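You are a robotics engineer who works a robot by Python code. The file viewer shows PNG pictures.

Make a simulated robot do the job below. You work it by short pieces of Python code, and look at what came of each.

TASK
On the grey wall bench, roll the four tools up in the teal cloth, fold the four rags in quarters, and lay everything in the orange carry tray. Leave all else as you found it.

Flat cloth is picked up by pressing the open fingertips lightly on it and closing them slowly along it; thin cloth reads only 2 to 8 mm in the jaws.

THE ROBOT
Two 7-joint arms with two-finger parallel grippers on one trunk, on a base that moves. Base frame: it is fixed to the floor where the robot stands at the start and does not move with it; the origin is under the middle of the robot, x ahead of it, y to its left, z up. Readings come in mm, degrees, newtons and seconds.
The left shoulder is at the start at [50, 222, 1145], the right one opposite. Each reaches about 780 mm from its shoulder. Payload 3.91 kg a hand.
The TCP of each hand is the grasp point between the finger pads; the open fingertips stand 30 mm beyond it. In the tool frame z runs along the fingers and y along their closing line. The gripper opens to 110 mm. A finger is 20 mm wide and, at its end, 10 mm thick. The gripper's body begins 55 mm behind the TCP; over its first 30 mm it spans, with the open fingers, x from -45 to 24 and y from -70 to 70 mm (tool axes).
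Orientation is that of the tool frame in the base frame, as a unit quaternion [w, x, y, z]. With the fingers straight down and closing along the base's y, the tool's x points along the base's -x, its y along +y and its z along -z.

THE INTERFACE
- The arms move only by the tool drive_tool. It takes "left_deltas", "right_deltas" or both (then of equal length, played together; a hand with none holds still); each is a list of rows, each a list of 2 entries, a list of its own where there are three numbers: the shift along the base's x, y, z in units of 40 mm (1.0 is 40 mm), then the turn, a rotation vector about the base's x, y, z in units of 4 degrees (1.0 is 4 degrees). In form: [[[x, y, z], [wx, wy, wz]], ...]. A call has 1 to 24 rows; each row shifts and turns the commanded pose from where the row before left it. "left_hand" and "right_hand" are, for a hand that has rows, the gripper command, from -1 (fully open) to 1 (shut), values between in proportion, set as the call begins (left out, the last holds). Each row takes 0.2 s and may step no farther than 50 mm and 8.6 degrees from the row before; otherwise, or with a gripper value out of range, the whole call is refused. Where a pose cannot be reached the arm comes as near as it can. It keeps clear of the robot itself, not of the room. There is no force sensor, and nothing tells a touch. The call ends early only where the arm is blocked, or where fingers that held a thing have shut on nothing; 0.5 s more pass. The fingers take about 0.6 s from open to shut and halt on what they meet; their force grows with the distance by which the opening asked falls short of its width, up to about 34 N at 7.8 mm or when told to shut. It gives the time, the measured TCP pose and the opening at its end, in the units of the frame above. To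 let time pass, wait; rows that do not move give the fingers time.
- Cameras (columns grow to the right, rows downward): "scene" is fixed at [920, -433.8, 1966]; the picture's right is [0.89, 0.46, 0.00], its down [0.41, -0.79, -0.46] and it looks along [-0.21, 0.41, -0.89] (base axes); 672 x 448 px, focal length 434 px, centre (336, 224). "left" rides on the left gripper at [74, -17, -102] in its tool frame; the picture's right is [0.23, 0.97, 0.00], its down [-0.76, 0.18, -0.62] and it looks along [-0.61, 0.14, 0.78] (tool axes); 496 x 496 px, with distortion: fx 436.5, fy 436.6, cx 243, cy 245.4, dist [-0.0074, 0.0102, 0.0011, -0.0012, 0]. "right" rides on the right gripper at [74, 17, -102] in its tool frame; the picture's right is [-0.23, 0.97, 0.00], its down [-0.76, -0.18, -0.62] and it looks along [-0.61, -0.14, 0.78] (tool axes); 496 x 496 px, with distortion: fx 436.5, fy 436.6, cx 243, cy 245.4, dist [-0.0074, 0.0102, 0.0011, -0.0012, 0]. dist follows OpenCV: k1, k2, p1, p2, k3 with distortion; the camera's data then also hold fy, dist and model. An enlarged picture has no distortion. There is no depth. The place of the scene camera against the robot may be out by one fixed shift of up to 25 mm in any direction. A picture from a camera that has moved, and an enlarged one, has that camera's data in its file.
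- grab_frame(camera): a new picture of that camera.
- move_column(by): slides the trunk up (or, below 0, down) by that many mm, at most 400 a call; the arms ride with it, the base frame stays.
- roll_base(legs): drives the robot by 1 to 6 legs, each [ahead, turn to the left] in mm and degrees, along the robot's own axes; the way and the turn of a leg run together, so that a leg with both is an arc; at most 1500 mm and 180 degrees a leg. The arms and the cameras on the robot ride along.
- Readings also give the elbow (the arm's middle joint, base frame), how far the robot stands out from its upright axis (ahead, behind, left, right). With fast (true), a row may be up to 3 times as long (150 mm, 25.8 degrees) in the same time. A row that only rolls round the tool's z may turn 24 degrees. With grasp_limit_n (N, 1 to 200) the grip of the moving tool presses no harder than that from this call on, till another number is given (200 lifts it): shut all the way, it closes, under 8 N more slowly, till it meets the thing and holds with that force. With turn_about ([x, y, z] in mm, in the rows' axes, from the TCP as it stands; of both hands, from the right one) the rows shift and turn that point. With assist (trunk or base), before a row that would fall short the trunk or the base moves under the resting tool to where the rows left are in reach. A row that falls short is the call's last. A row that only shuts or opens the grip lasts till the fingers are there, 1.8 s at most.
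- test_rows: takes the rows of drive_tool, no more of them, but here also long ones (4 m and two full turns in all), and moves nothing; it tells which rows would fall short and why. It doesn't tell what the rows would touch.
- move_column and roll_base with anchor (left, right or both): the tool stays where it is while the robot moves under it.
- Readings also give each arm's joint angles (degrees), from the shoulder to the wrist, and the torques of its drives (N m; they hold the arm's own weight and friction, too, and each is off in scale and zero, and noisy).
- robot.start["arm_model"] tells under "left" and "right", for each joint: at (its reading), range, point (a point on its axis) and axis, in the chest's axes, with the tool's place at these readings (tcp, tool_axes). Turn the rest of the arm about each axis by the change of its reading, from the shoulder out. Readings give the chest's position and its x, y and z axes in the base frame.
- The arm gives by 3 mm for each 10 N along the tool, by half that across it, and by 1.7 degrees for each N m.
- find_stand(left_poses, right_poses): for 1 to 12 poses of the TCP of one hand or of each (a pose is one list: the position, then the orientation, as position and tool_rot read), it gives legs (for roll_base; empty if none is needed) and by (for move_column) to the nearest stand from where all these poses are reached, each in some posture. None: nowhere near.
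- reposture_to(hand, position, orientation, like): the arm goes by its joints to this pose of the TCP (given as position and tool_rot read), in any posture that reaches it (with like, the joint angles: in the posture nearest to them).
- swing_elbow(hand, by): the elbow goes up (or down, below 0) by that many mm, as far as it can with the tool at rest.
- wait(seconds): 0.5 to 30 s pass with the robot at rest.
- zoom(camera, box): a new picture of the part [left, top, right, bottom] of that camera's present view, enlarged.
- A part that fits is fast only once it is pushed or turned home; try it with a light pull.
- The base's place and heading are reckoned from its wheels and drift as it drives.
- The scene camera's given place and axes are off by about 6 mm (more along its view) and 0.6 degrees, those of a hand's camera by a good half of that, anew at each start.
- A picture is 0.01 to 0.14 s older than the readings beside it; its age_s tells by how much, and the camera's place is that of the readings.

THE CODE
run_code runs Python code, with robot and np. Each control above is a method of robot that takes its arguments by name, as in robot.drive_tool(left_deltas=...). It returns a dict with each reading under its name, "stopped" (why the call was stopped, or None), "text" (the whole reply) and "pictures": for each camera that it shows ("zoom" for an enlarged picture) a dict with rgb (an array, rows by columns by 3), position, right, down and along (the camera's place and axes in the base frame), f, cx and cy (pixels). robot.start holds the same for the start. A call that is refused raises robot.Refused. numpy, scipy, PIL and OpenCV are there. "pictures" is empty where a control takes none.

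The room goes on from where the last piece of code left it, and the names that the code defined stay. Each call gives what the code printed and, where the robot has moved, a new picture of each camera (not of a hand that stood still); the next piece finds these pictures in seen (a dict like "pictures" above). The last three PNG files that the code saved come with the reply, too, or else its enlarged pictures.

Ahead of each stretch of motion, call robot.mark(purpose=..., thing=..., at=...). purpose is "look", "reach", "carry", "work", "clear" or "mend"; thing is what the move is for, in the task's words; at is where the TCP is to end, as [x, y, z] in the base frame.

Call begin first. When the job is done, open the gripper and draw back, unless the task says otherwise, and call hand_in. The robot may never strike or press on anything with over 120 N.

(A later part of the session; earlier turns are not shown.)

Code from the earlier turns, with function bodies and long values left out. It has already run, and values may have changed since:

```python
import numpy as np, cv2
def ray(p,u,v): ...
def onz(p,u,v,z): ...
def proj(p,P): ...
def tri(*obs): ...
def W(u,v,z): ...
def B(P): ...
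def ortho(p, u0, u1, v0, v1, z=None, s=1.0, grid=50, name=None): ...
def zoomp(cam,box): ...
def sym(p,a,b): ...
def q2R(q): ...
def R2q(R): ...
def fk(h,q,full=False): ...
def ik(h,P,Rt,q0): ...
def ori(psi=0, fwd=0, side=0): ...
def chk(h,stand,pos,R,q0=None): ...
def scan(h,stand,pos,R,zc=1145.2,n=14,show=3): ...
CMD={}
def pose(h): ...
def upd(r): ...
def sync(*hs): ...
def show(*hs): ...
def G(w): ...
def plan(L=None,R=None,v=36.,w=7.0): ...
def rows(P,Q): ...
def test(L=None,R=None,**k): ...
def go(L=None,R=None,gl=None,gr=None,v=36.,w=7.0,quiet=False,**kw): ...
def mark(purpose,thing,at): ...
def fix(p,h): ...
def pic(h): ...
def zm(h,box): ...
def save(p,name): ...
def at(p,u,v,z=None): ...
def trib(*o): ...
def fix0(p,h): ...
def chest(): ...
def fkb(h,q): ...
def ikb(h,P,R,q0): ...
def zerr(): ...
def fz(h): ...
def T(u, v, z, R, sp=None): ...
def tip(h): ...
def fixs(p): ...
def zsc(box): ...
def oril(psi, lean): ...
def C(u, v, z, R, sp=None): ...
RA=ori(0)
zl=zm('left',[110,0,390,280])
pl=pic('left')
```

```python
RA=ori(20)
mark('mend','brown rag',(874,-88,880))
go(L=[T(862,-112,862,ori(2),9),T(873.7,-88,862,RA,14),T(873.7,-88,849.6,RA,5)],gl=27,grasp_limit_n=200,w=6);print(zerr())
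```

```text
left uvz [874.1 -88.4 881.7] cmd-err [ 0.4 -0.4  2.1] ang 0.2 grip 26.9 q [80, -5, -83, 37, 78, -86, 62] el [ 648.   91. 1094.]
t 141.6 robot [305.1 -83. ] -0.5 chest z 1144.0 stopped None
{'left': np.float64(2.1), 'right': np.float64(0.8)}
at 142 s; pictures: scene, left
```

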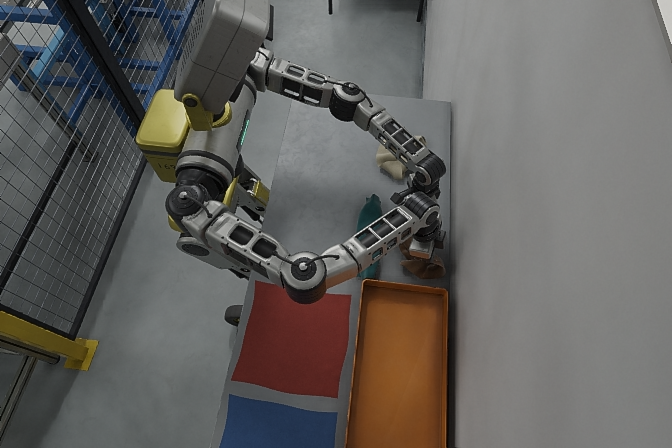

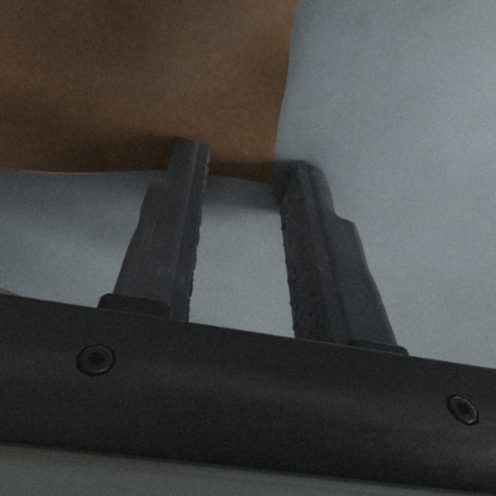

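```python
pl=pic('left');c=at(pl,272,183,851.5);e=at(pl,215,177,851.5);d=(e-c)/np.linalg.norm(e-c);o=at(pl,282,100,851.5);print(c.round(1),d.round(2),((o-c)/np.linalg.norm(o-c)).round(2))
ax=-RA[:,1];nr=RA[:,0];print(ax,nr)
t=c+ax*18.5+nr*8;print(t)
u0,v0=CMD['left'][0][:2]
go(L=[T(u0,v0,857,RA,8),T(t[0],t[1],857,RA,13),T(t[0],t[1],849.6,RA,5)]);print(zerr())
```

```text
[871.  -79.7 851.5] [ 0.44 -0.9   0.  ] [-0.87 -0.49  0.  ]
[ 0.34202014 -0.93969262 -0.        ] [-0.93969262 -0.34202014  0.        ]
[869.79446748 -99.78010005 851.5       ]
left uvz [ 870.2 -100.6  881.8] cmd-err [ 0.4 -0.8  2.2] ang 0.3 grip 26.9 q [80, -7, -83, 36, 77, -86, 63] el [ 647.   81. 1093.]
t 142.8 robot [305.1 -83. ] -0.5 chest z 1144.0 stopped None
{'left': np.float64(2.2), 'right': np.float64(0.7)}
at 143 s; pictures: scene, left
```

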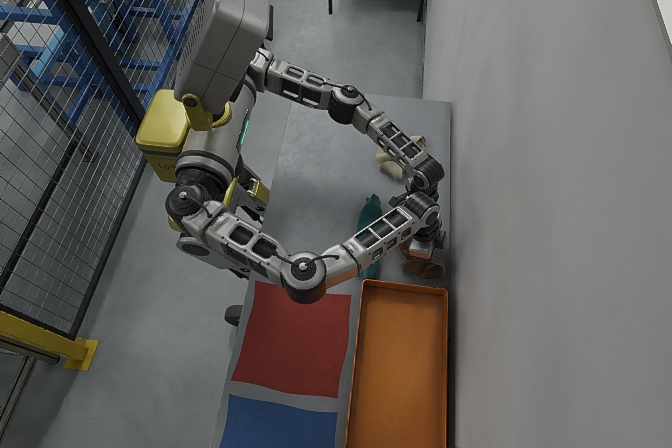

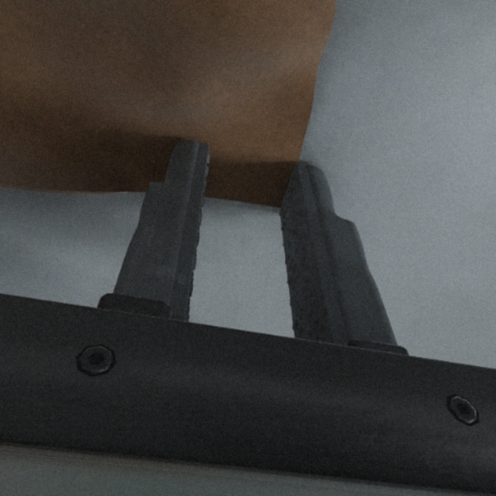

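```python
zl=zm('left',[220,110,360,250]);save(zl,'z2.png')
```

```text
at 143 s; pictures: z2.png
```

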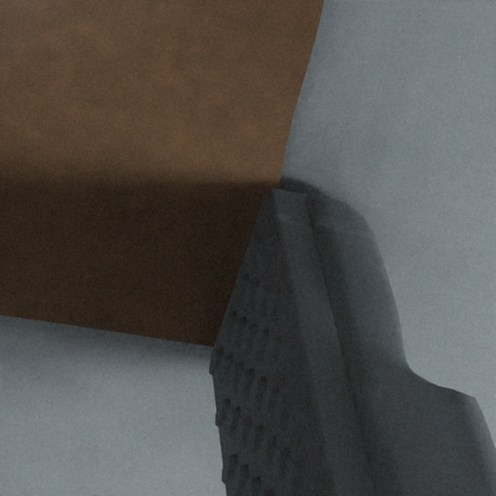

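```python
mark('work','brown rag',CMD['left'][0])
go(L=[(None,None)],gl=0,grasp_limit_n=7)
save(zm('left',[130,20,370,260]),'z2.png')
```

```text
left uvz [ 870.1 -100.5  881.9] cmd-err [ 0.3 -0.8  2.3] ang 0.4 grip 0.0 q [80, -7, -83, 36, 77, -86, 63] el [ 647.   83. 1093.]
t 144.8 robot [305.1 -83. ] -0.5 chest z 1143.9 stopped None
at 145 s; pictures: scene, left, z2.png
```

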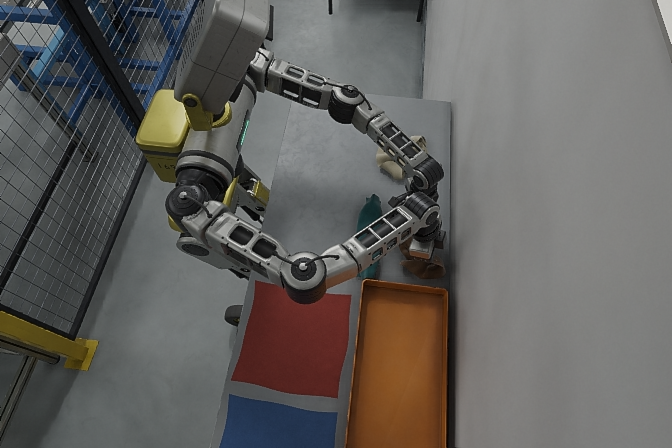

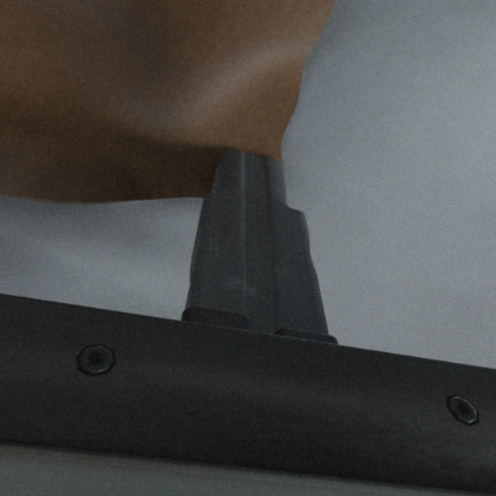

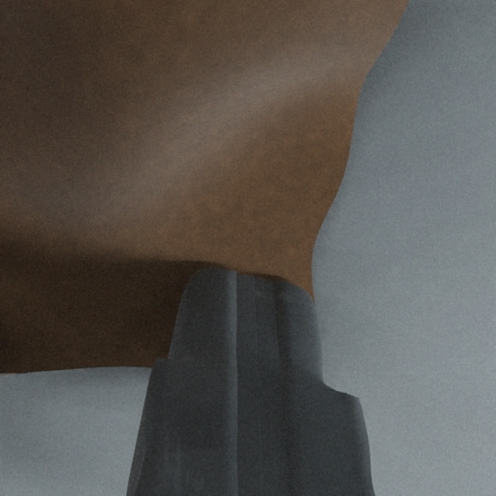

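```python
mark('mend','brown rag',(872,-112,880))
u0,v0=CMD['left'][0][:2]
go(L=[T(u0,v0,858,RA,8)],quiet=True)
go(L=[T(u0+3,v0-10,862,RA,11)],gl=41,grasp_limit_n=200)
pl=pic('left');ortho(pl,810,930,-180,-50,z=852,s=5,grid=10,name='o1.png')
```

```text
left uvz [ 872.6 -110.4  892.6] cmd-err [-0.2 -0.6  0.6] ang 0.3 grip 40.6 q [81, -10, -82, 31, 77, -87, 61] el [ 644.   66. 1101.]
t 146.2 robot [305.1 -83. ] -0.5 chest z 1143.9 stopped None
at 146 s; pictures: scene, left, o1.png
```

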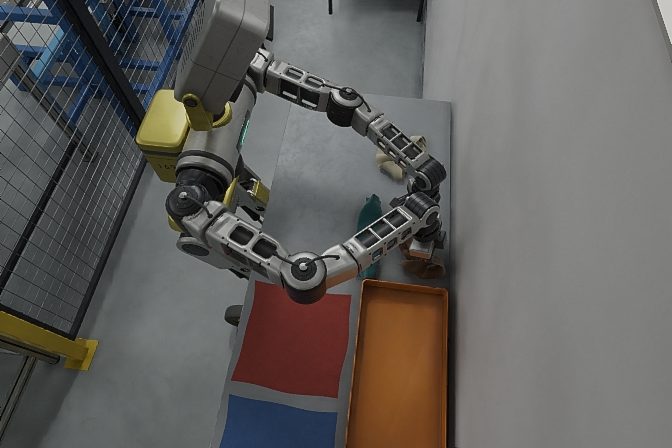

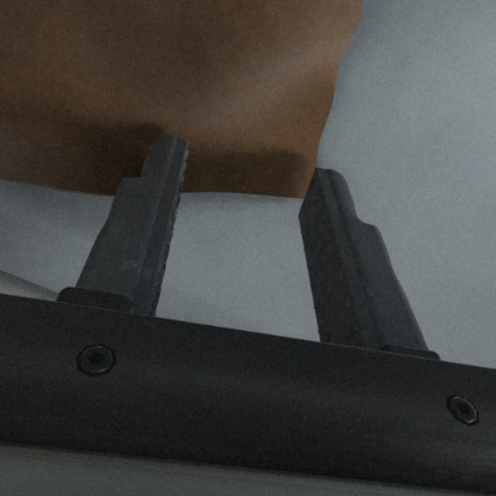

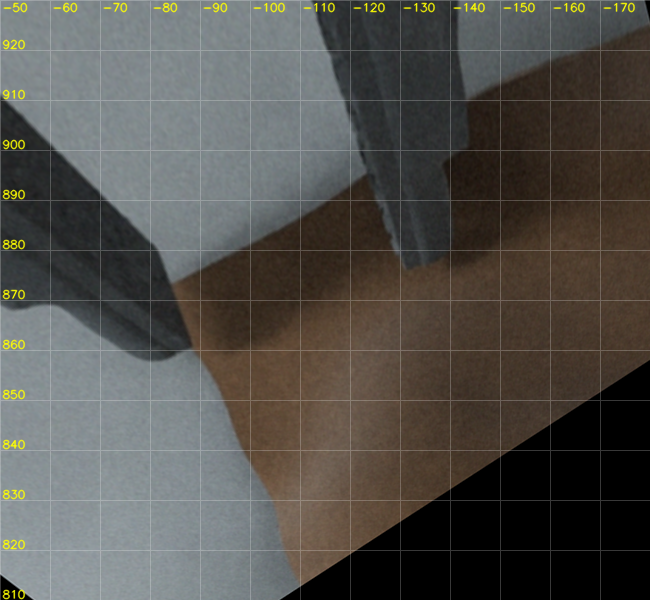

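```python
RA=ori(23)
go(L=[T(874.5,-111,857,RA,6),T(874.5,-111,849.0,RA,4)]);print(zerr())
z1=zm('left',[130,20,370,260])
mark('work','brown rag',CMD['left'][0])
go(L=[(None,None)],gl=0,grasp_limit_n=7)
save(np.hstack([z1['rgb'],zm('left',[130,20,370,260])['rgb']]),'z2.png')
```

```text
left uvz [ 875.  -111.4  881.8] cmd-err [ 0.5 -0.4  2.8] ang 0.1 grip 40.6 q [80, -12, -82, 27, 76, -86, 62] el [ 641.   55. 1097.]
t 147.2 robot [305.1 -83. ] -0.5 chest z 1144.1 stopped None
{'left': np.float64(2.8), 'right': np.float64(0.9)}
left uvz [ 874.9 -112.5  881.8] cmd-err [ 0.4 -1.5  2.8] ang 0.3 grip 2.6 q [80, -12, -82, 28, 76, -86, 63] el [ 641.   56. 1096.]
t 150.4 robot [305.1 -83. ] -0.5 chest z 1143.9 stopped None
at 150 s; pictures: scene, left, z2.png
```

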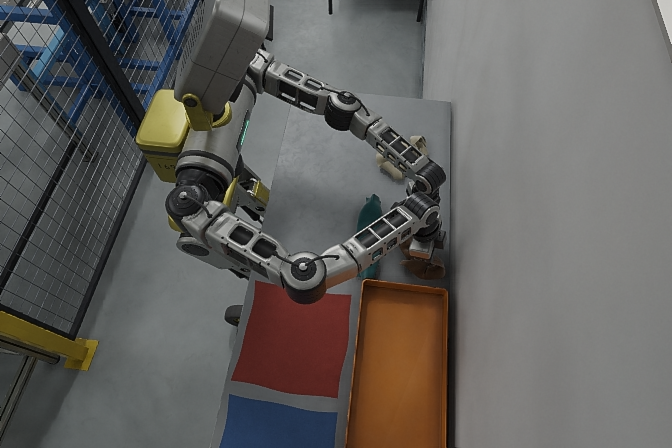

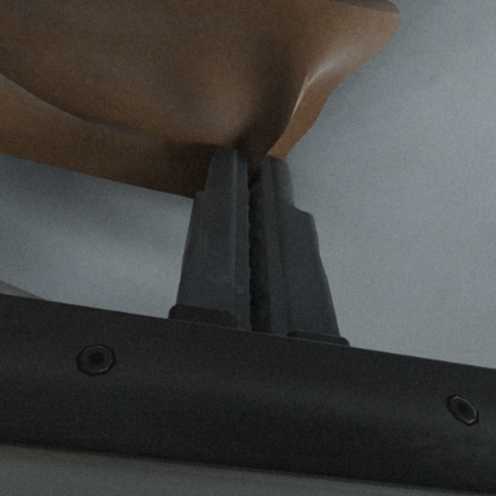

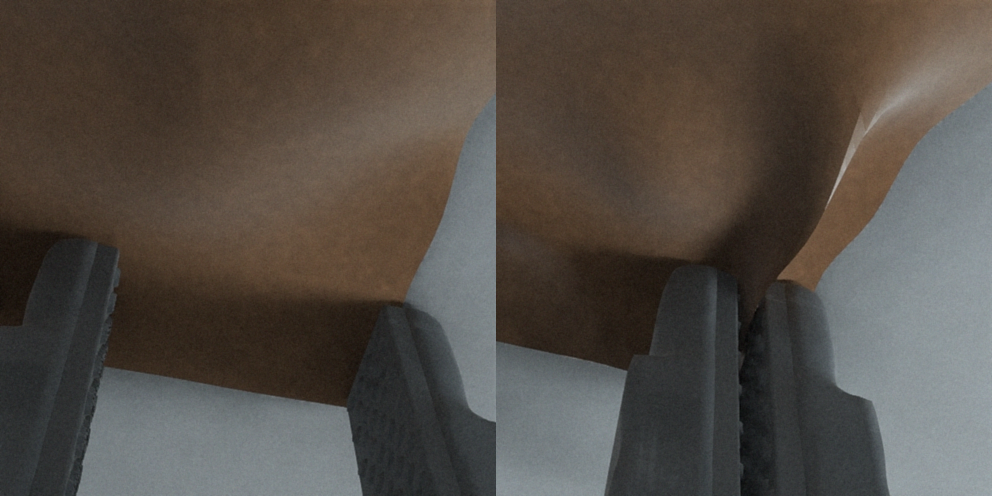

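```python
print(tip('left'),tip('right'))
Lk=[T(866,-88,925,ori(15,6),16),T(835,-48,1020,ori(5,15),20),T(800,-15,1100,ori(-2,20),20),T(750,12,1135,ori(-4,20),20)]
Rk=[T(890,-258,950,ori(-40,16),16),T(845,-228,1025,ori(-85,18),20),T(803,-198,1100,ori(-118,20),20),T(750,-172,1135,ori(-135,20),20)]
mark('work','brown rag',Lk[-1][0])
r=test(L=Lk,R=Rk)
if 'every row' in r['text']: go(L=Lk,R=Rk,gl=0,gr=0,grasp_limit_n=20)
zs=zsc([300,120,470,260]);save(zs,'z1.png')
```

```text
[ 875.  -112.6  851.8] [ 902.5 -264.4  938.3]
20 rows: every row is in reach
left uvz [ 739.4   12.5 1162.7] cmd-err [-0.4  0.5 -0.5] ang 0.3 grip 2.4 q [114, 32, -80, 104, 96, -101, 70] el [ 599.  277. 1255.]
right uvz [ 739.8 -171.6 1163.2] cmd-err [0.1 0.4 0. ] ang 0.4 grip 2.2 q [114, 29, -81, 102, -84, 100, 28] el [ 598. -436. 1258.]
t 154.9 robot [305.1 -83. ] -0.5 chest z 1143.7 stopped None
at 155 s; pictures: scene, right, left, z1.png
```

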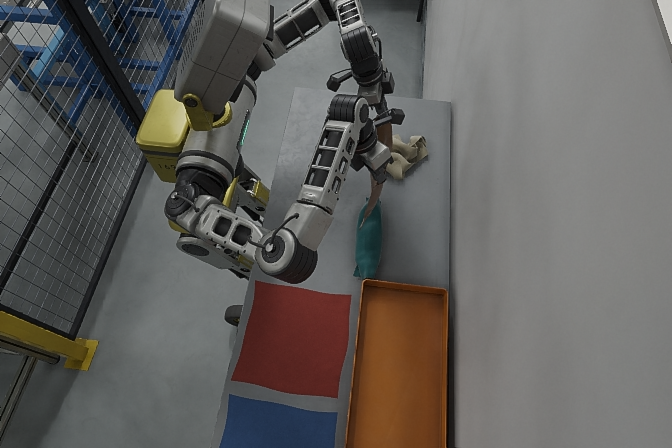

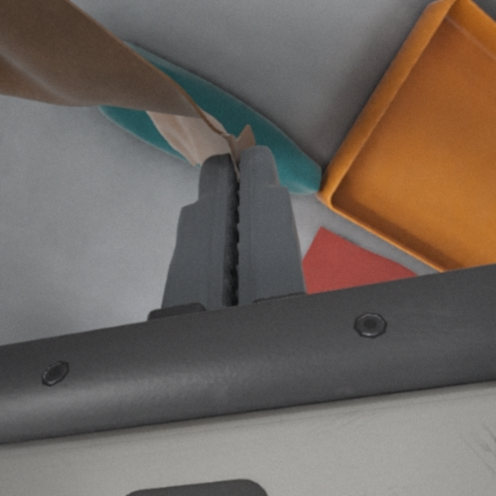

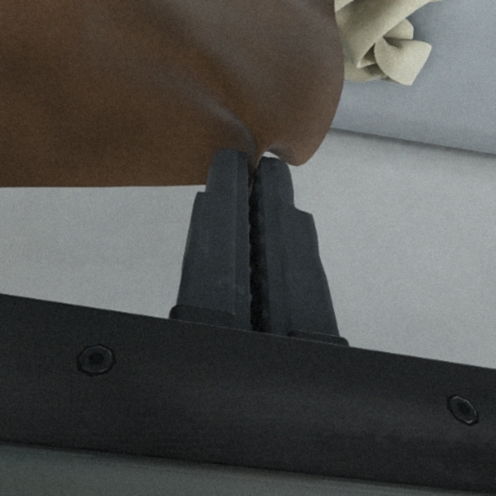

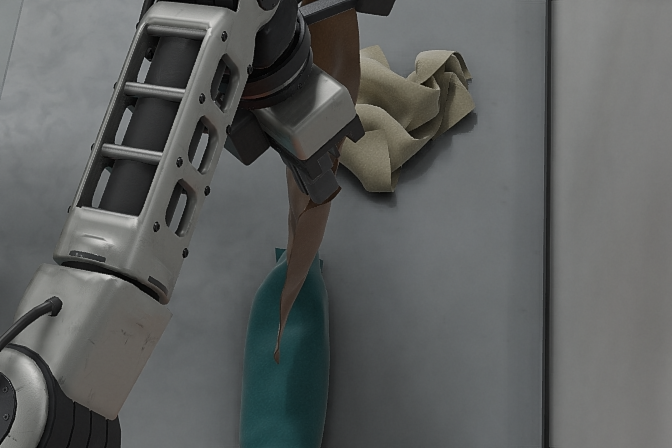

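```python
zr=zm('right',[90,40,300,250]);save(zr,'z2.png')
zs2=zsc([345,165,405,235]);save(zs2,'z1.png')
```

```text
at 157 s; pictures: z2.png, z1.png
```

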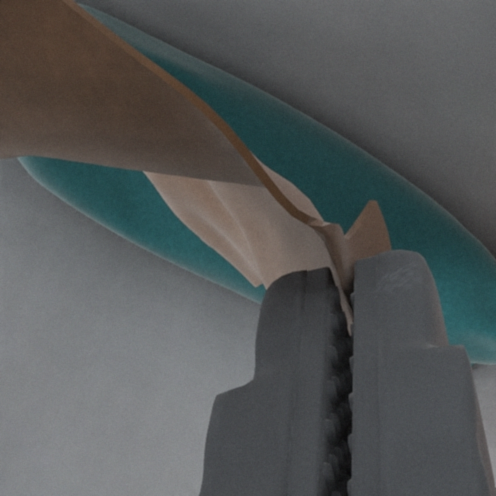

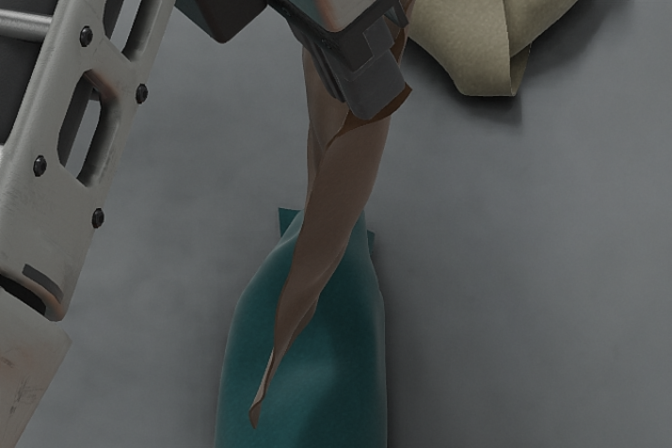

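```python
print(trib((zs2,253,428),(zr,266,289)))
path=[(706,1135,15,20),(692,1100,10,16),(645,1070,3,18),(552,972,-8,18)]
Lk=[T(u,12,z,ori(-4,f),s) for u,z,f,s in path]
Rk=[T(u,-172,z-min(16,(1135-z)*0.5+6),ori(-135,f),s) for u,z,f,s in path]
mark('work','brown rag',Lk[-1][0])
r=test(L=Lk,R=Rk)
if 'every row' in r['text']: go(L=Lk,R=Rk)
zs=zsc([290,140,420,260]);save(zs,'z1.png');ortho(zs,500,800,-280,100,z=852,s=2.2,name='o1.png')
```

```text
(array([ 723.5, -197.7,  920.2]), [0.7, 0.7])
16 rows: every row is in reach
left uvz [ 555.1   12.6 1001.7] cmd-err [-1.1  0.6 -0. ] ang 0.2 grip 2.4 q [100, 37, -88, 135, 108, -88, 95] el [ 605.  301. 1188.]
right uvz [ 555.6 -171.8  986.1] cmd-err [-0.6  0.2  0.4] ang 0.3 grip 2.2 q [99, 34, -91, 134, -74, 86, 54] el [ 609. -459. 1184.]
t 160.7 robot [305.1 -83. ] -0.5 chest z 1145.3 stopped None
at 161 s; pictures: scene, right, left, z1.png, o1.png
```

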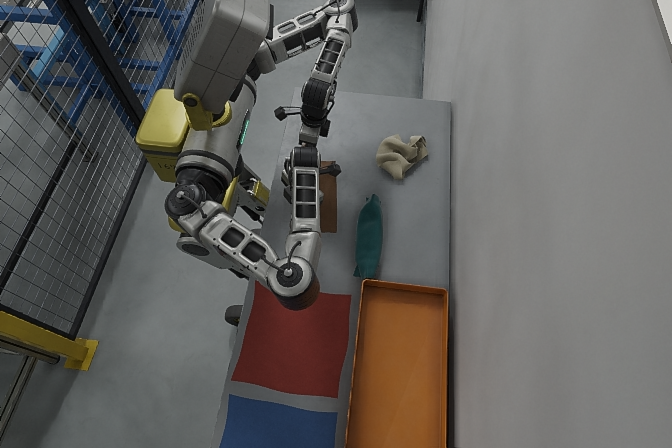

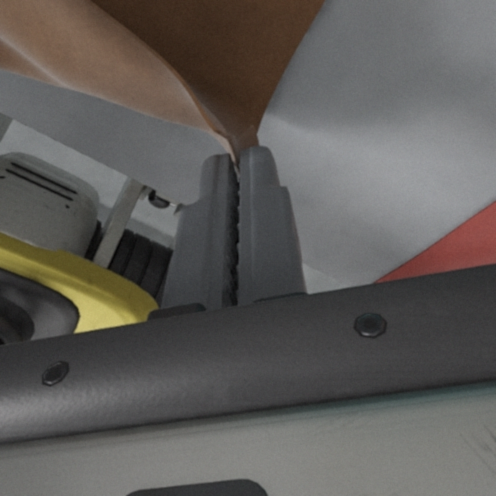

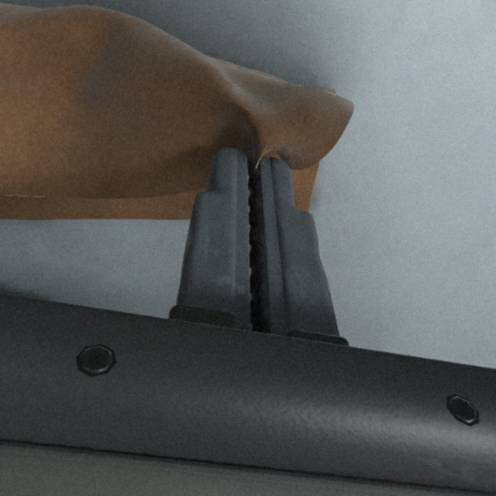

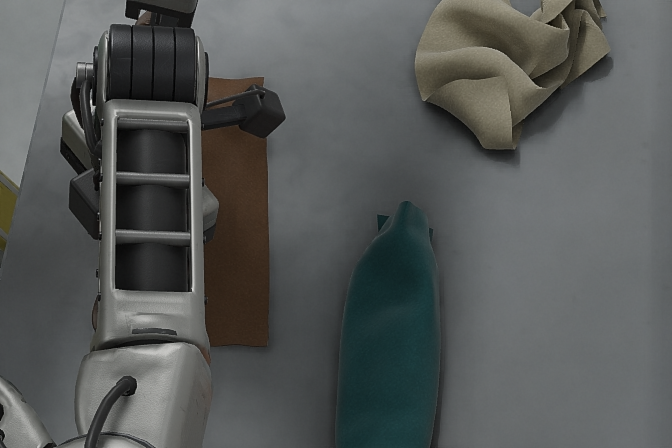

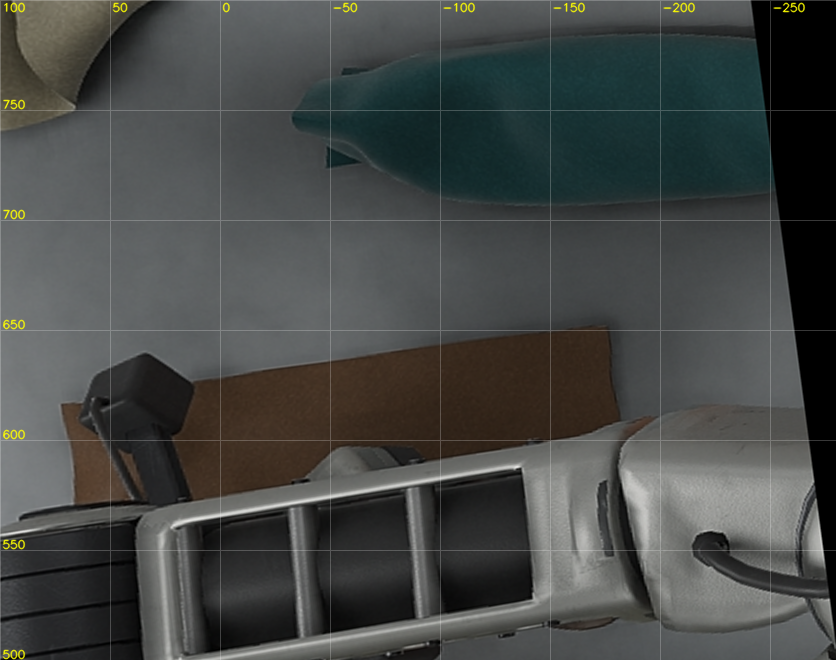

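```python
pl=pic('left');pr=pic('right')
print('left bend',at(pl,335,90,852).round(),'left edge',at(pl,312,200,852).round(),'far edge',at(pl,100,219,852).round())
print('right edge',at(pr,325,0,852).round(),at(pr,285,70,852).round())
for dz,du in((25,-25),(30,-35)):
    test(L=[T(552+du,10,972-dz,ori(-4,-18))],R=[T(552+du,-174,956-dz,ori(-135,-18))])
```

```text
left bend [538.  65. 852.] left edge [606.  68. 852.] far edge [640. -66. 852.]
right edge [ 592. -186.  852.] [ 555. -190.  852.]
2 rows: every row is in reach
2 rows: every row is in reach
at 161 s; pictures: scene
```

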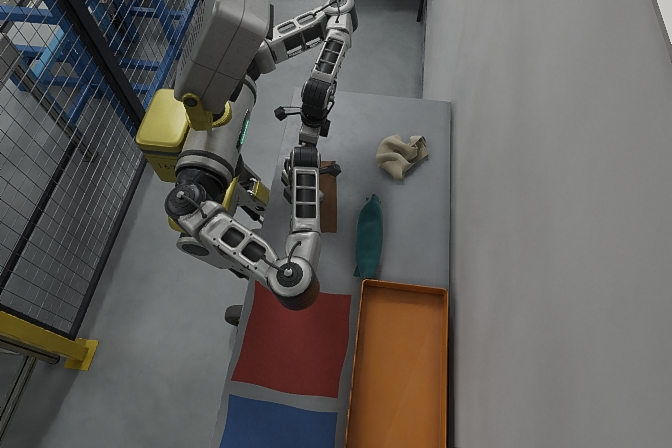

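```python
Lk=[T(505,8,927,ori(-2,-18),14),T(545,15,935,ori(2,-8),16),T(585,23,905,ori(4,0),14),T(612,28,866,ori(4,0),10)]
Rk=[T(518,-175,922,ori(-133,-18),14),T(556,-168,925,ori(-129,-8),16),T(595,-160,898,ori(-127,0),14),T(621,-155,866,ori(-127,0),10)]
mark('work','brown rag',Lk[-1][0])
r=test(L=Lk,R=Rk)
if 'every row' in r['text']: go(L=Lk,R=Rk)
pl=pic('left');pr=pic('right')
save(np.hstack([ortho(pl,460,700,-110,130,z=854,s=2.4),ortho(pr,460,700,-260,-20,z=854,s=2.4)]),'o1.png')
zs=zsc([280,140,410,260]);save(zs,'z1.png')
```

```text
15 rows: every row is in reach
left uvz [611.7  28.6 895.2] cmd-err [-0.3  0.6 -0.8] ang 0.3 grip 2.4 q [90, 40, -103, 130, 81, -80, 96] el [ 601.  312. 1138.]
right uvz [ 620.9 -154.6  896.1] cmd-err [-0.1  0.4  0.1] ang 0.2 grip 2.2 q [89, 30, -101, 124, -98, 81, 41] el [ 622. -439. 1135.]
t 164.5 robot [305.1 -83. ] -0.5 chest z 1143.4 stopped None
at 165 s; pictures: scene, right, left, o1.png, z1.png
```

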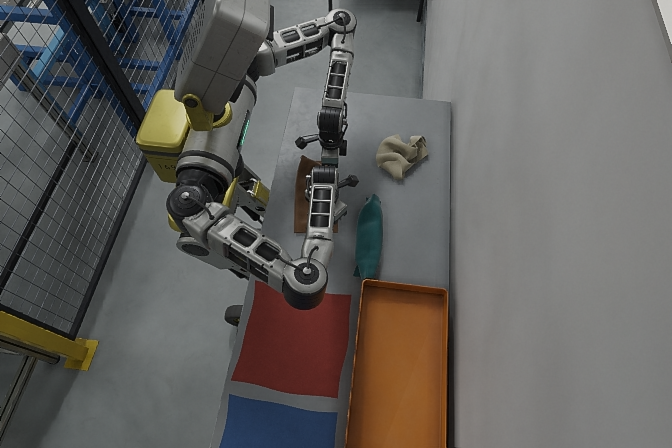

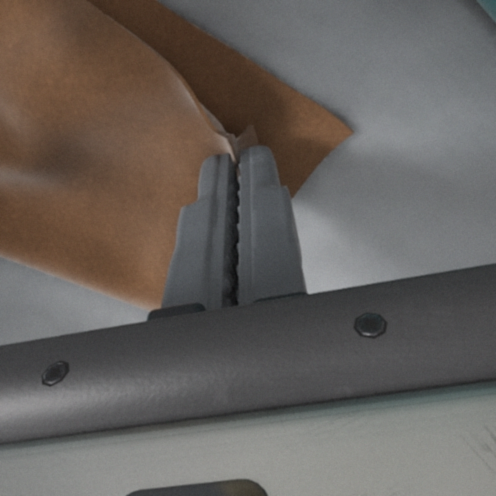

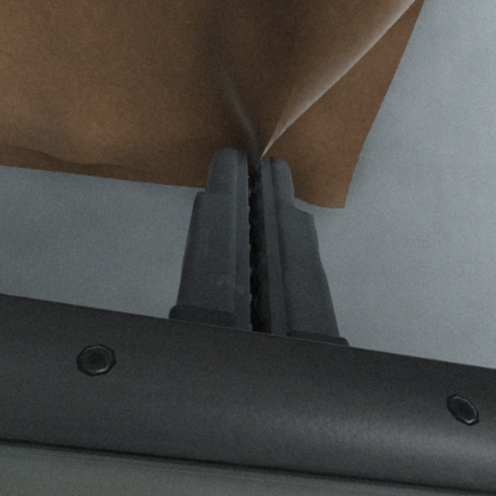

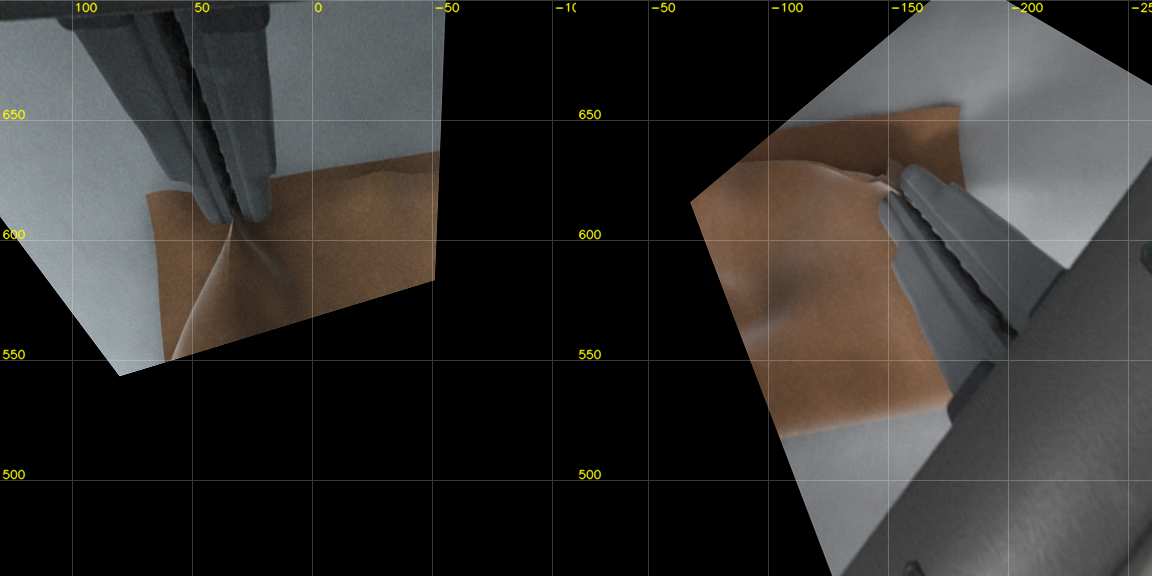

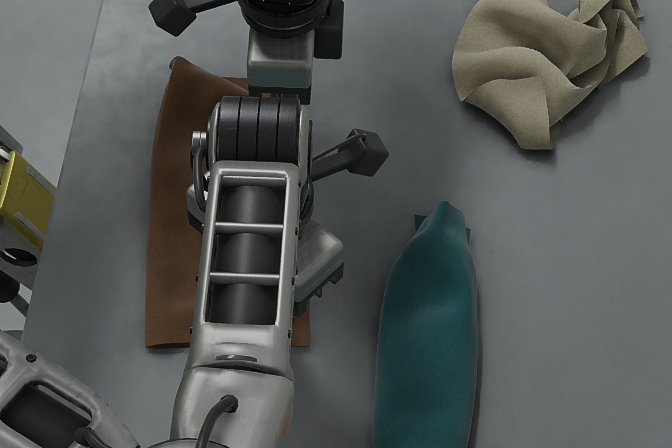

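```python
ortho(zs,460,720,-240,140,z=854,s=2.4,name='o1.png')
save(zsc([288,148,338,182]),'z1.png')
```

```text
at 165 s; pictures: o1.png, z1.png
```

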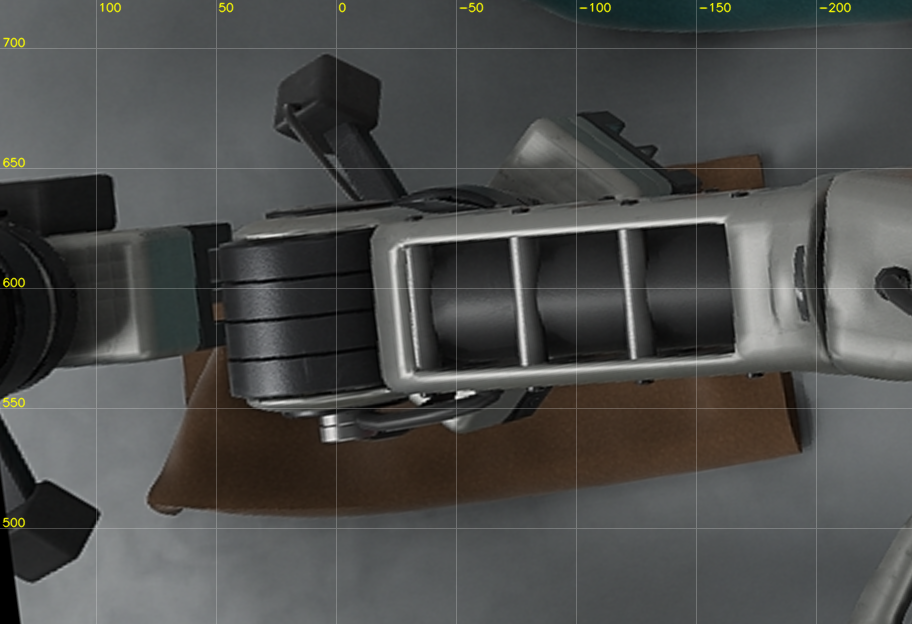

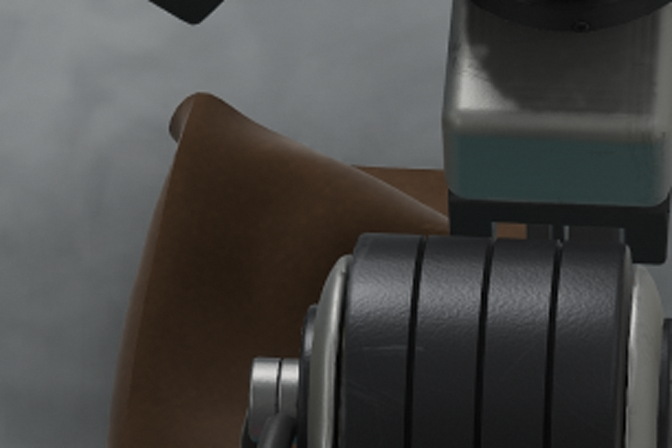

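```python
def unpinch(hs,wid,n=3,limit=200):
    # hs: {hand: +1/-1 side of tool y that is outward}; the inner finger stands while the outer one spreads the pleat
    base={h:CMD[h] for h in hs}
    for i in range(1,n+1):
        k={};g={}
        for h,sg in hs.items():
            w=3+(wid[h]-3)*i/n;P,R=base[h];y=R[:,1].copy();y[2]=0
            k['L' if h=='left' else 'R']=[(P+sg*y*(w-3)/2,R,20)];g['gl' if h=='left' else 'gr']=w
        go(**k,**g,grasp_limit_n=limit,quiet=True)
go(L=[T(615,28,857,ori(6),8),T(615,28,851.8,ori(6),4)],R=[T(622,-155,857,ori(-127),8),T(622,-155,851.8,ori(-127),4)]);print(zerr())
mark('clear','brown rag',(613,48,900))
unpinch({'left':1,'right':1},{'left':42,'right':33})
show()
save(np.hstack([pic('left')['rgb'],pic('right')['rgb']]),'z2.png')
zs=zsc([280,140,410,260]);ortho(zs,460,720,-240,140,z=854,s=2.4,name='o1.png')
```

```text
left uvz [613.8  28.5 882.9] cmd-err [-1.2  0.5  1.1] ang 0.3 grip 2.4 q [88, 39, -104, 129, 79, -79, 98] el [ 603.  311. 1131.]
right uvz [ 621.5 -154.6  884.1] cmd-err [-0.5  0.4  2.3] ang 0.3 grip 2.2 q [88, 30, -102, 123, -100, 80, 41] el [ 622. -439. 1128.]
t 165.5 robot [305.1 -83. ] -0.5 chest z 1143.5 stopped None
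{'left': np.float64(1.1), 'right': np.float64(2.3)}
left uvz [611.6  47.1 882.9] cmd-err [-1.4 -0.3  1.1] ang 0.3 grip 42.2 q [88, 44, -104, 131, 78, -79, 95] el [ 587.  330. 1131.]
right uvz [ 634.  -163.6  882.1] cmd-err [-0.   0.4  0.3] ang 0.3 grip 33.1 q [88, 32, -102, 122, -99, 80, 38] el [ 619. -446. 1128.]
t 168.1 robot [305.1 -83. ] -0.5 chest z 1143.3 stopped None
at 168 s; pictures: scene, right, left, z2.png, o1.png
```

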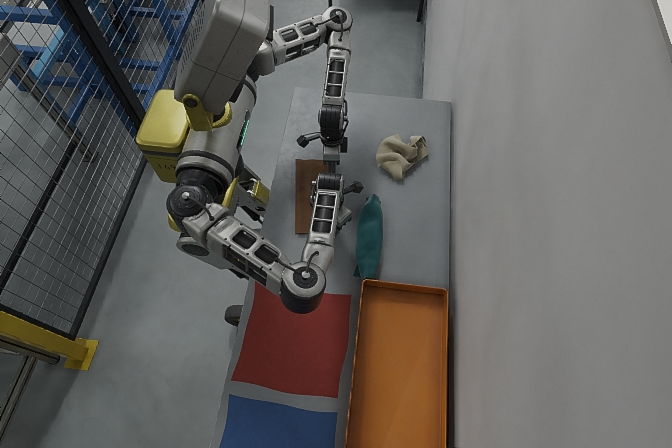

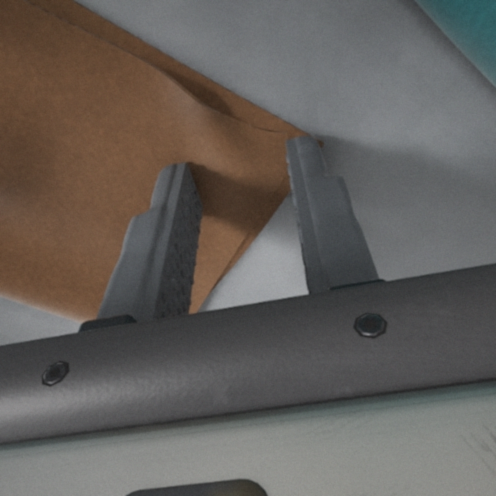

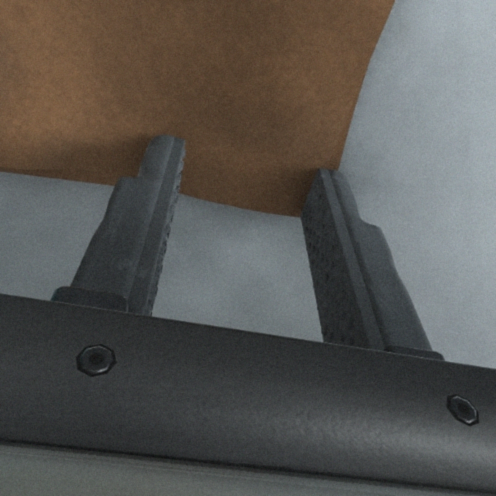

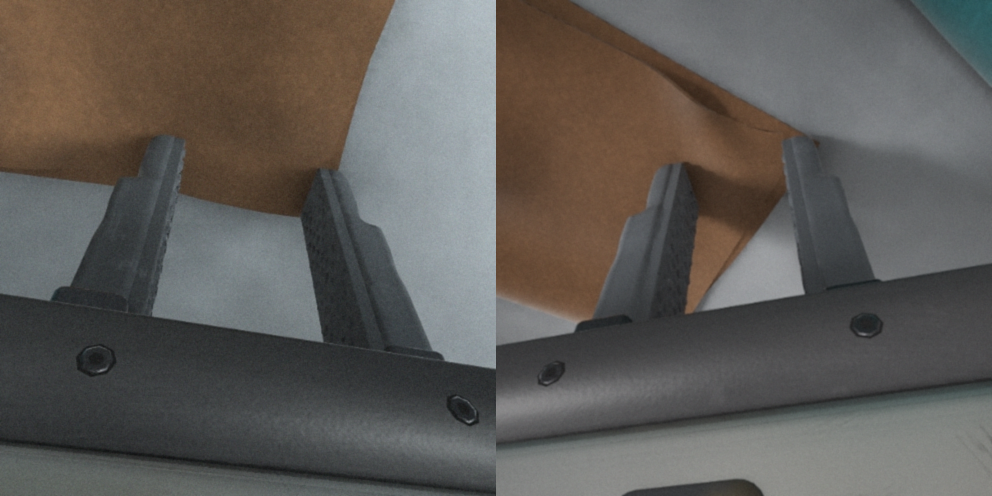

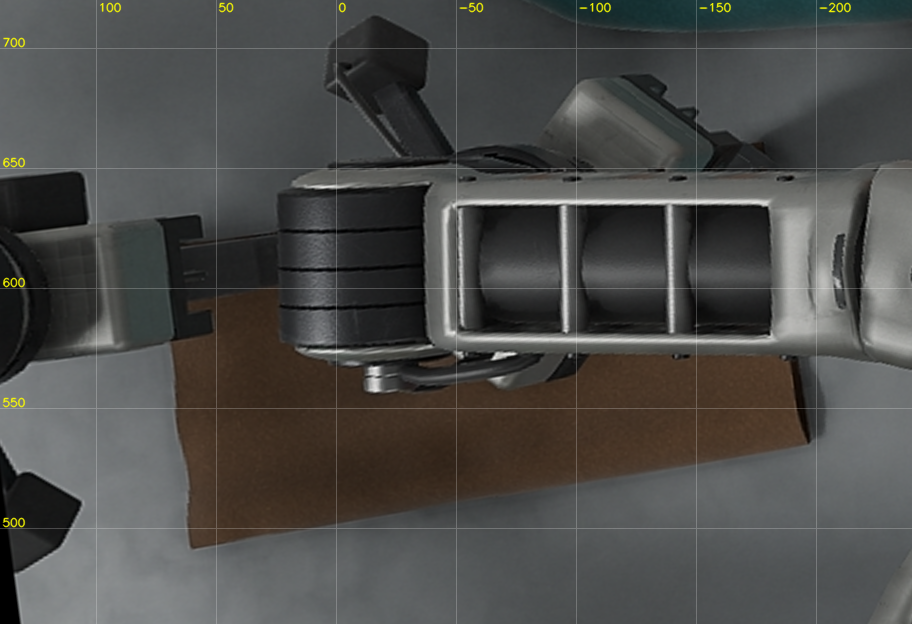

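```python
mark('reach','brown rag',(560,40,882))
RA=ori(7)
Lk=[T(612,47,872,RA,12),T(585,43,878,RA,20),T(560,40,872,RA,20)]
Rk=[T(634,-165,875,ori(-125),12),T(640,-260,925,ori(-105)),T(640,-400,950,ori(-80))]
r=test(L=Lk,R=Rk)
if 'every row' in r['text']: go(L=Lk,R=Rk,gl=40)
pl=pic('left');ortho(pl,480,640,-30,110,z=853,s=4,grid=10,name='o2.png')
zs=zsc([280,140,410,260]);ortho(zs,460,720,-240,140,z=853,s=2.4,name='o1.png')
```

```text
9 rows: every row is in reach
left uvz [559.   40.6 901.7] cmd-err [-1.   0.6 -0.3] ang 0.1 grip 39.4 q [90, 42, -104, 142, 79, -82, 108] el [ 593.  324. 1138.]
right uvz [ 640.  -399.9  979.9] cmd-err [ 0.   0.1 -0.1] ang 0.1 grip 33.1 q [100, 80, -96, 126, -86, 92, -54] el [ 427. -595. 1155.]
t 170.4 robot [305.2 -82.9] -0.5 chest z 1143.9 stopped None
at 170 s; pictures: scene, right, left, o2.png, o1.png
```

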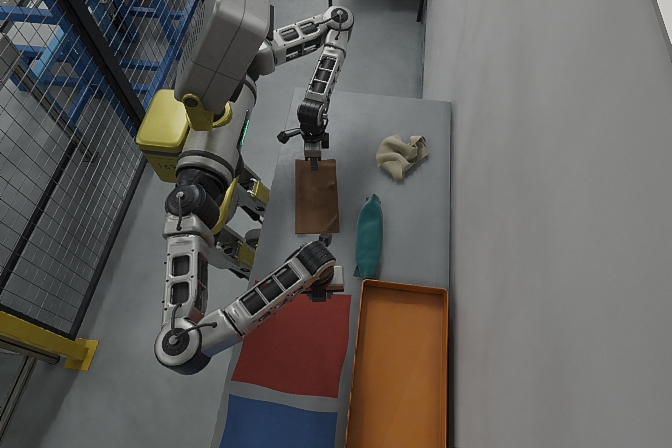

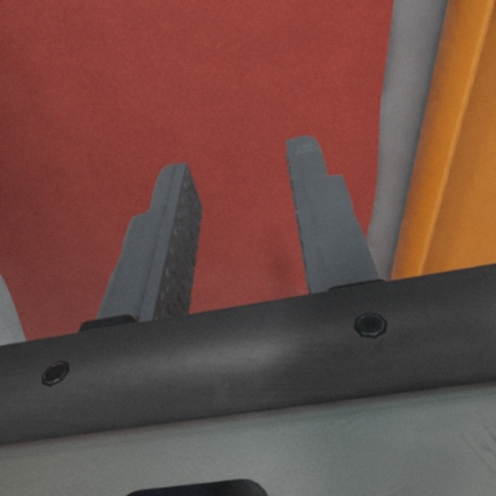

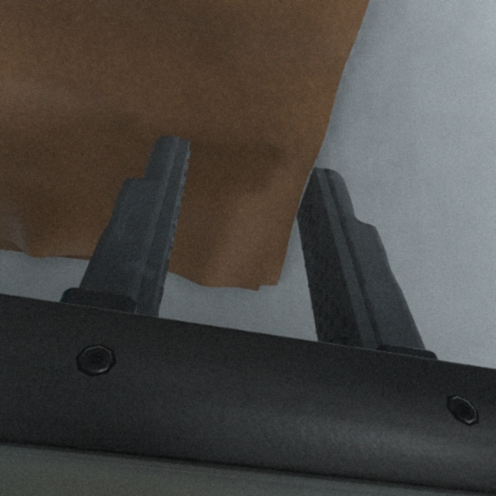

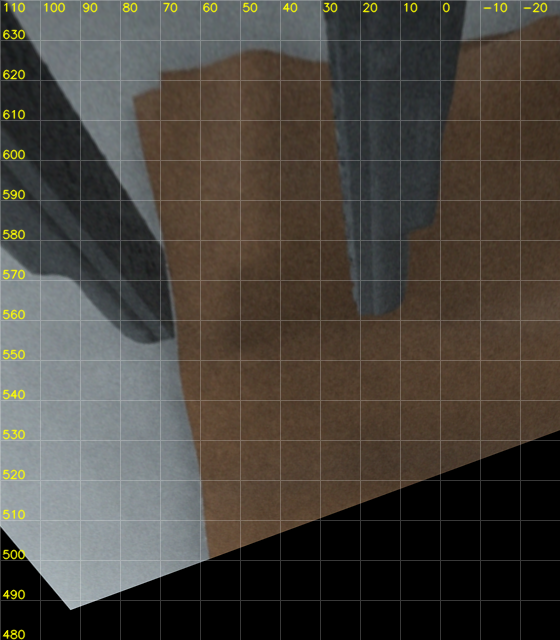

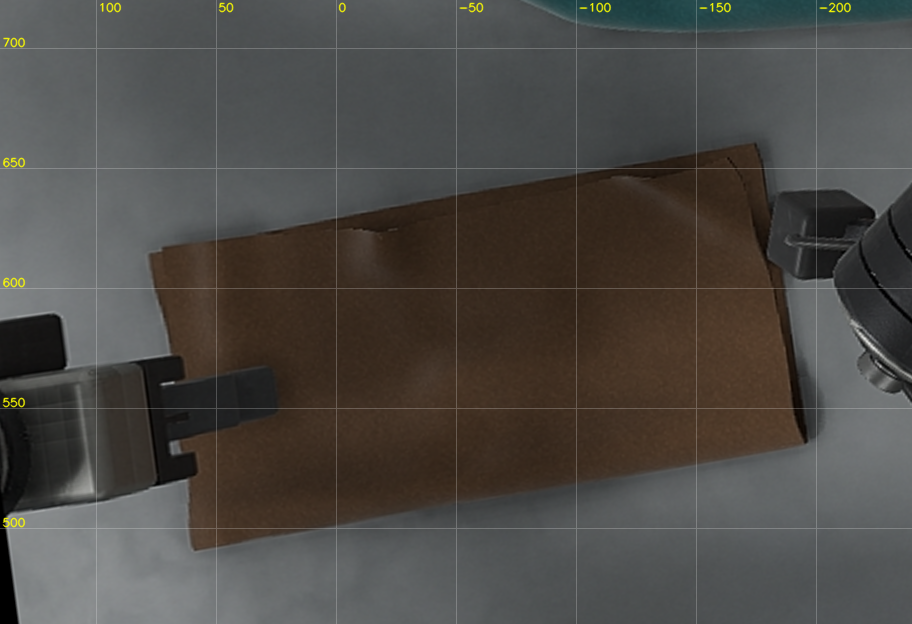

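```python
RA=ori(8);e2=RA[:,1].copy()
go(L=[T(560.5,38.5,858,RA,8),T(560.5,38.5,850.5,RA,4)]);print(zerr())
mark('work','brown rag',CMD['left'][0]-18*e2)
go(L=[(CMD['left'][0]-18*e2,RA,1.8)],gl=0,grasp_limit_n=7)
save(zm('left',[110,20,400,310]),'z2.png')
zs=zsc([280,140,410,260]);ortho(zs,460,720,-240,140,z=853,s=2.4,name='o1.png')
```

```text
left uvz [559.7  38.9 882.5] cmd-err [-0.8  0.4  2. ] ang 0.2 grip 39.4 q [87, 41, -106, 140, 74, -80, 109] el [ 595.  320. 1126.]
t 171.4 robot [305.1 -83. ] -0.5 chest z 1144.1 stopped None
{'left': np.float64(2.0), 'right': np.float64(-0.2)}
left uvz [561.8  21.1 882.7] cmd-err [-1.2  0.4  2.2] ang 0.3 grip 3.8 q [86, 37, -105, 139, 75, -81, 111] el [ 608.  302. 1123.]
t 174.0 robot [305.1 -83. ] -0.5 chest z 1143.9 stopped None
at 174 s; pictures: scene, left, z2.png, o1.png
```

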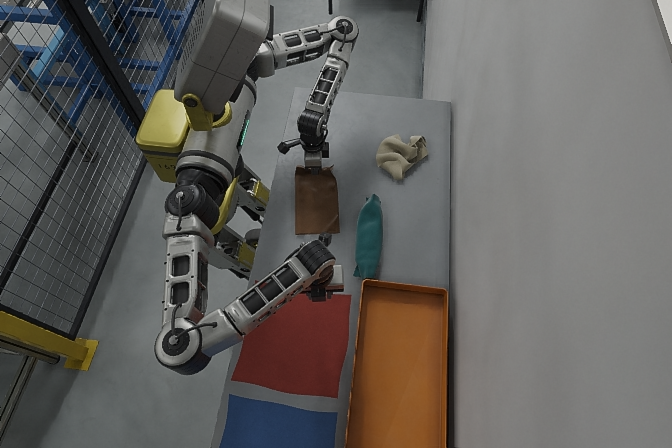

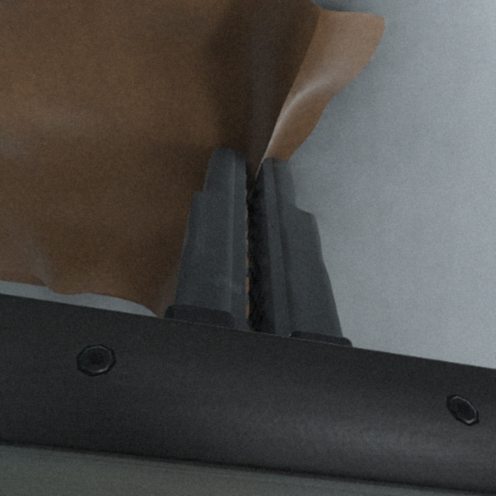

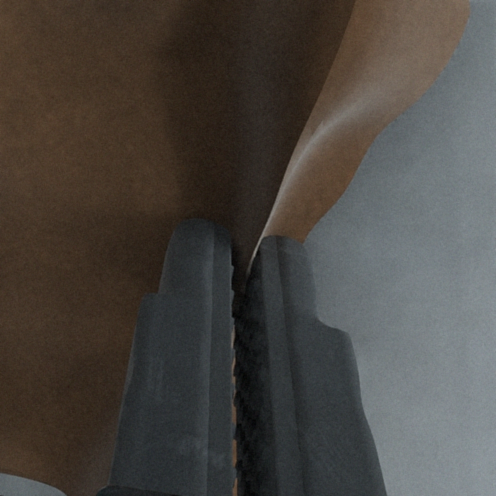

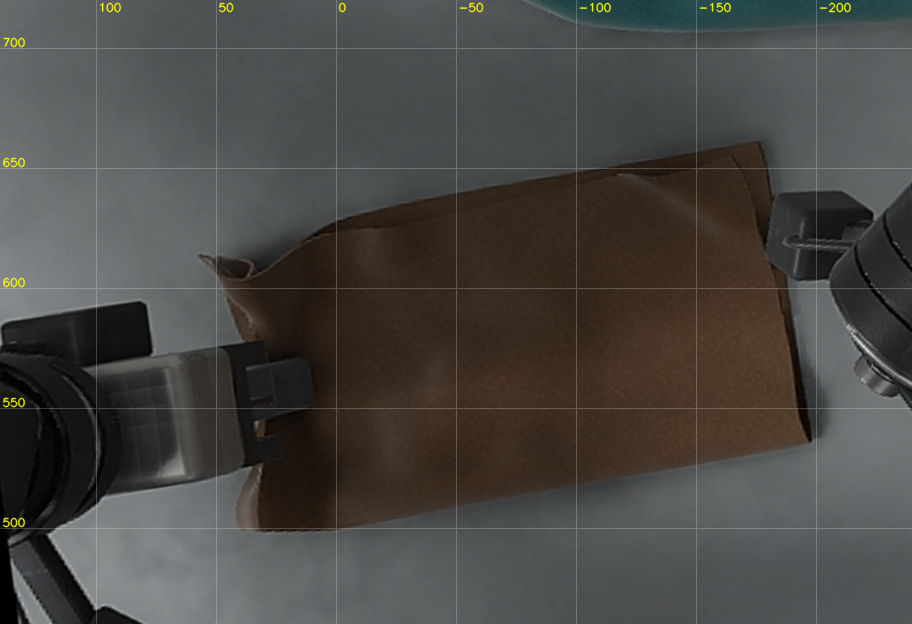

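```python
RA=ori(9.7);d=-RA[:,1]
p0=tip('left')+np.array([1,0,0])
def arcpath(p0,d,r,R,zend,sp=16):
    pts=[(0.14,0.42),(0.55,0.82),(1.05,0.93),(1.55,0.72),(1.85,0.36)]
    k=[T(p0[0]+d[0]*a*r,p0[1]+d[1]*a*r,852+b*r,R,sp) for a,b in pts]
    return k
Lk=arcpath(p0,d,81,RA,0)+[T(p0[0]+d[0]*158,p0[1]+d[1]*158,860,RA,9)]
mark('work','brown rag',Lk[-1][0])
r=test(L=Lk)
if 'every row' in r['text']: go(L=Lk,gl=0,grasp_limit_n=14)
save(zm('left',[60,0,400,340]),'z2.png')
zs=zsc([280,170,380,250]);ortho(zs,460,720,-240,20,z=855,s=2.8,name='o1.png')
```

```text
16 rows: every row is in reach
left uvz [ 588.3 -134.   889.9] cmd-err [-1.2  0.6 -0.1] ang 0.2 grip 4.1 q [87, 5, -100, 112, 84, -81, 117] el [ 657.  143. 1127.]
t 177.8 robot [305.1 -83. ] -0.5 chest z 1144.3 stopped None
at 178 s; pictures: scene, left, z2.png, o1.png
```

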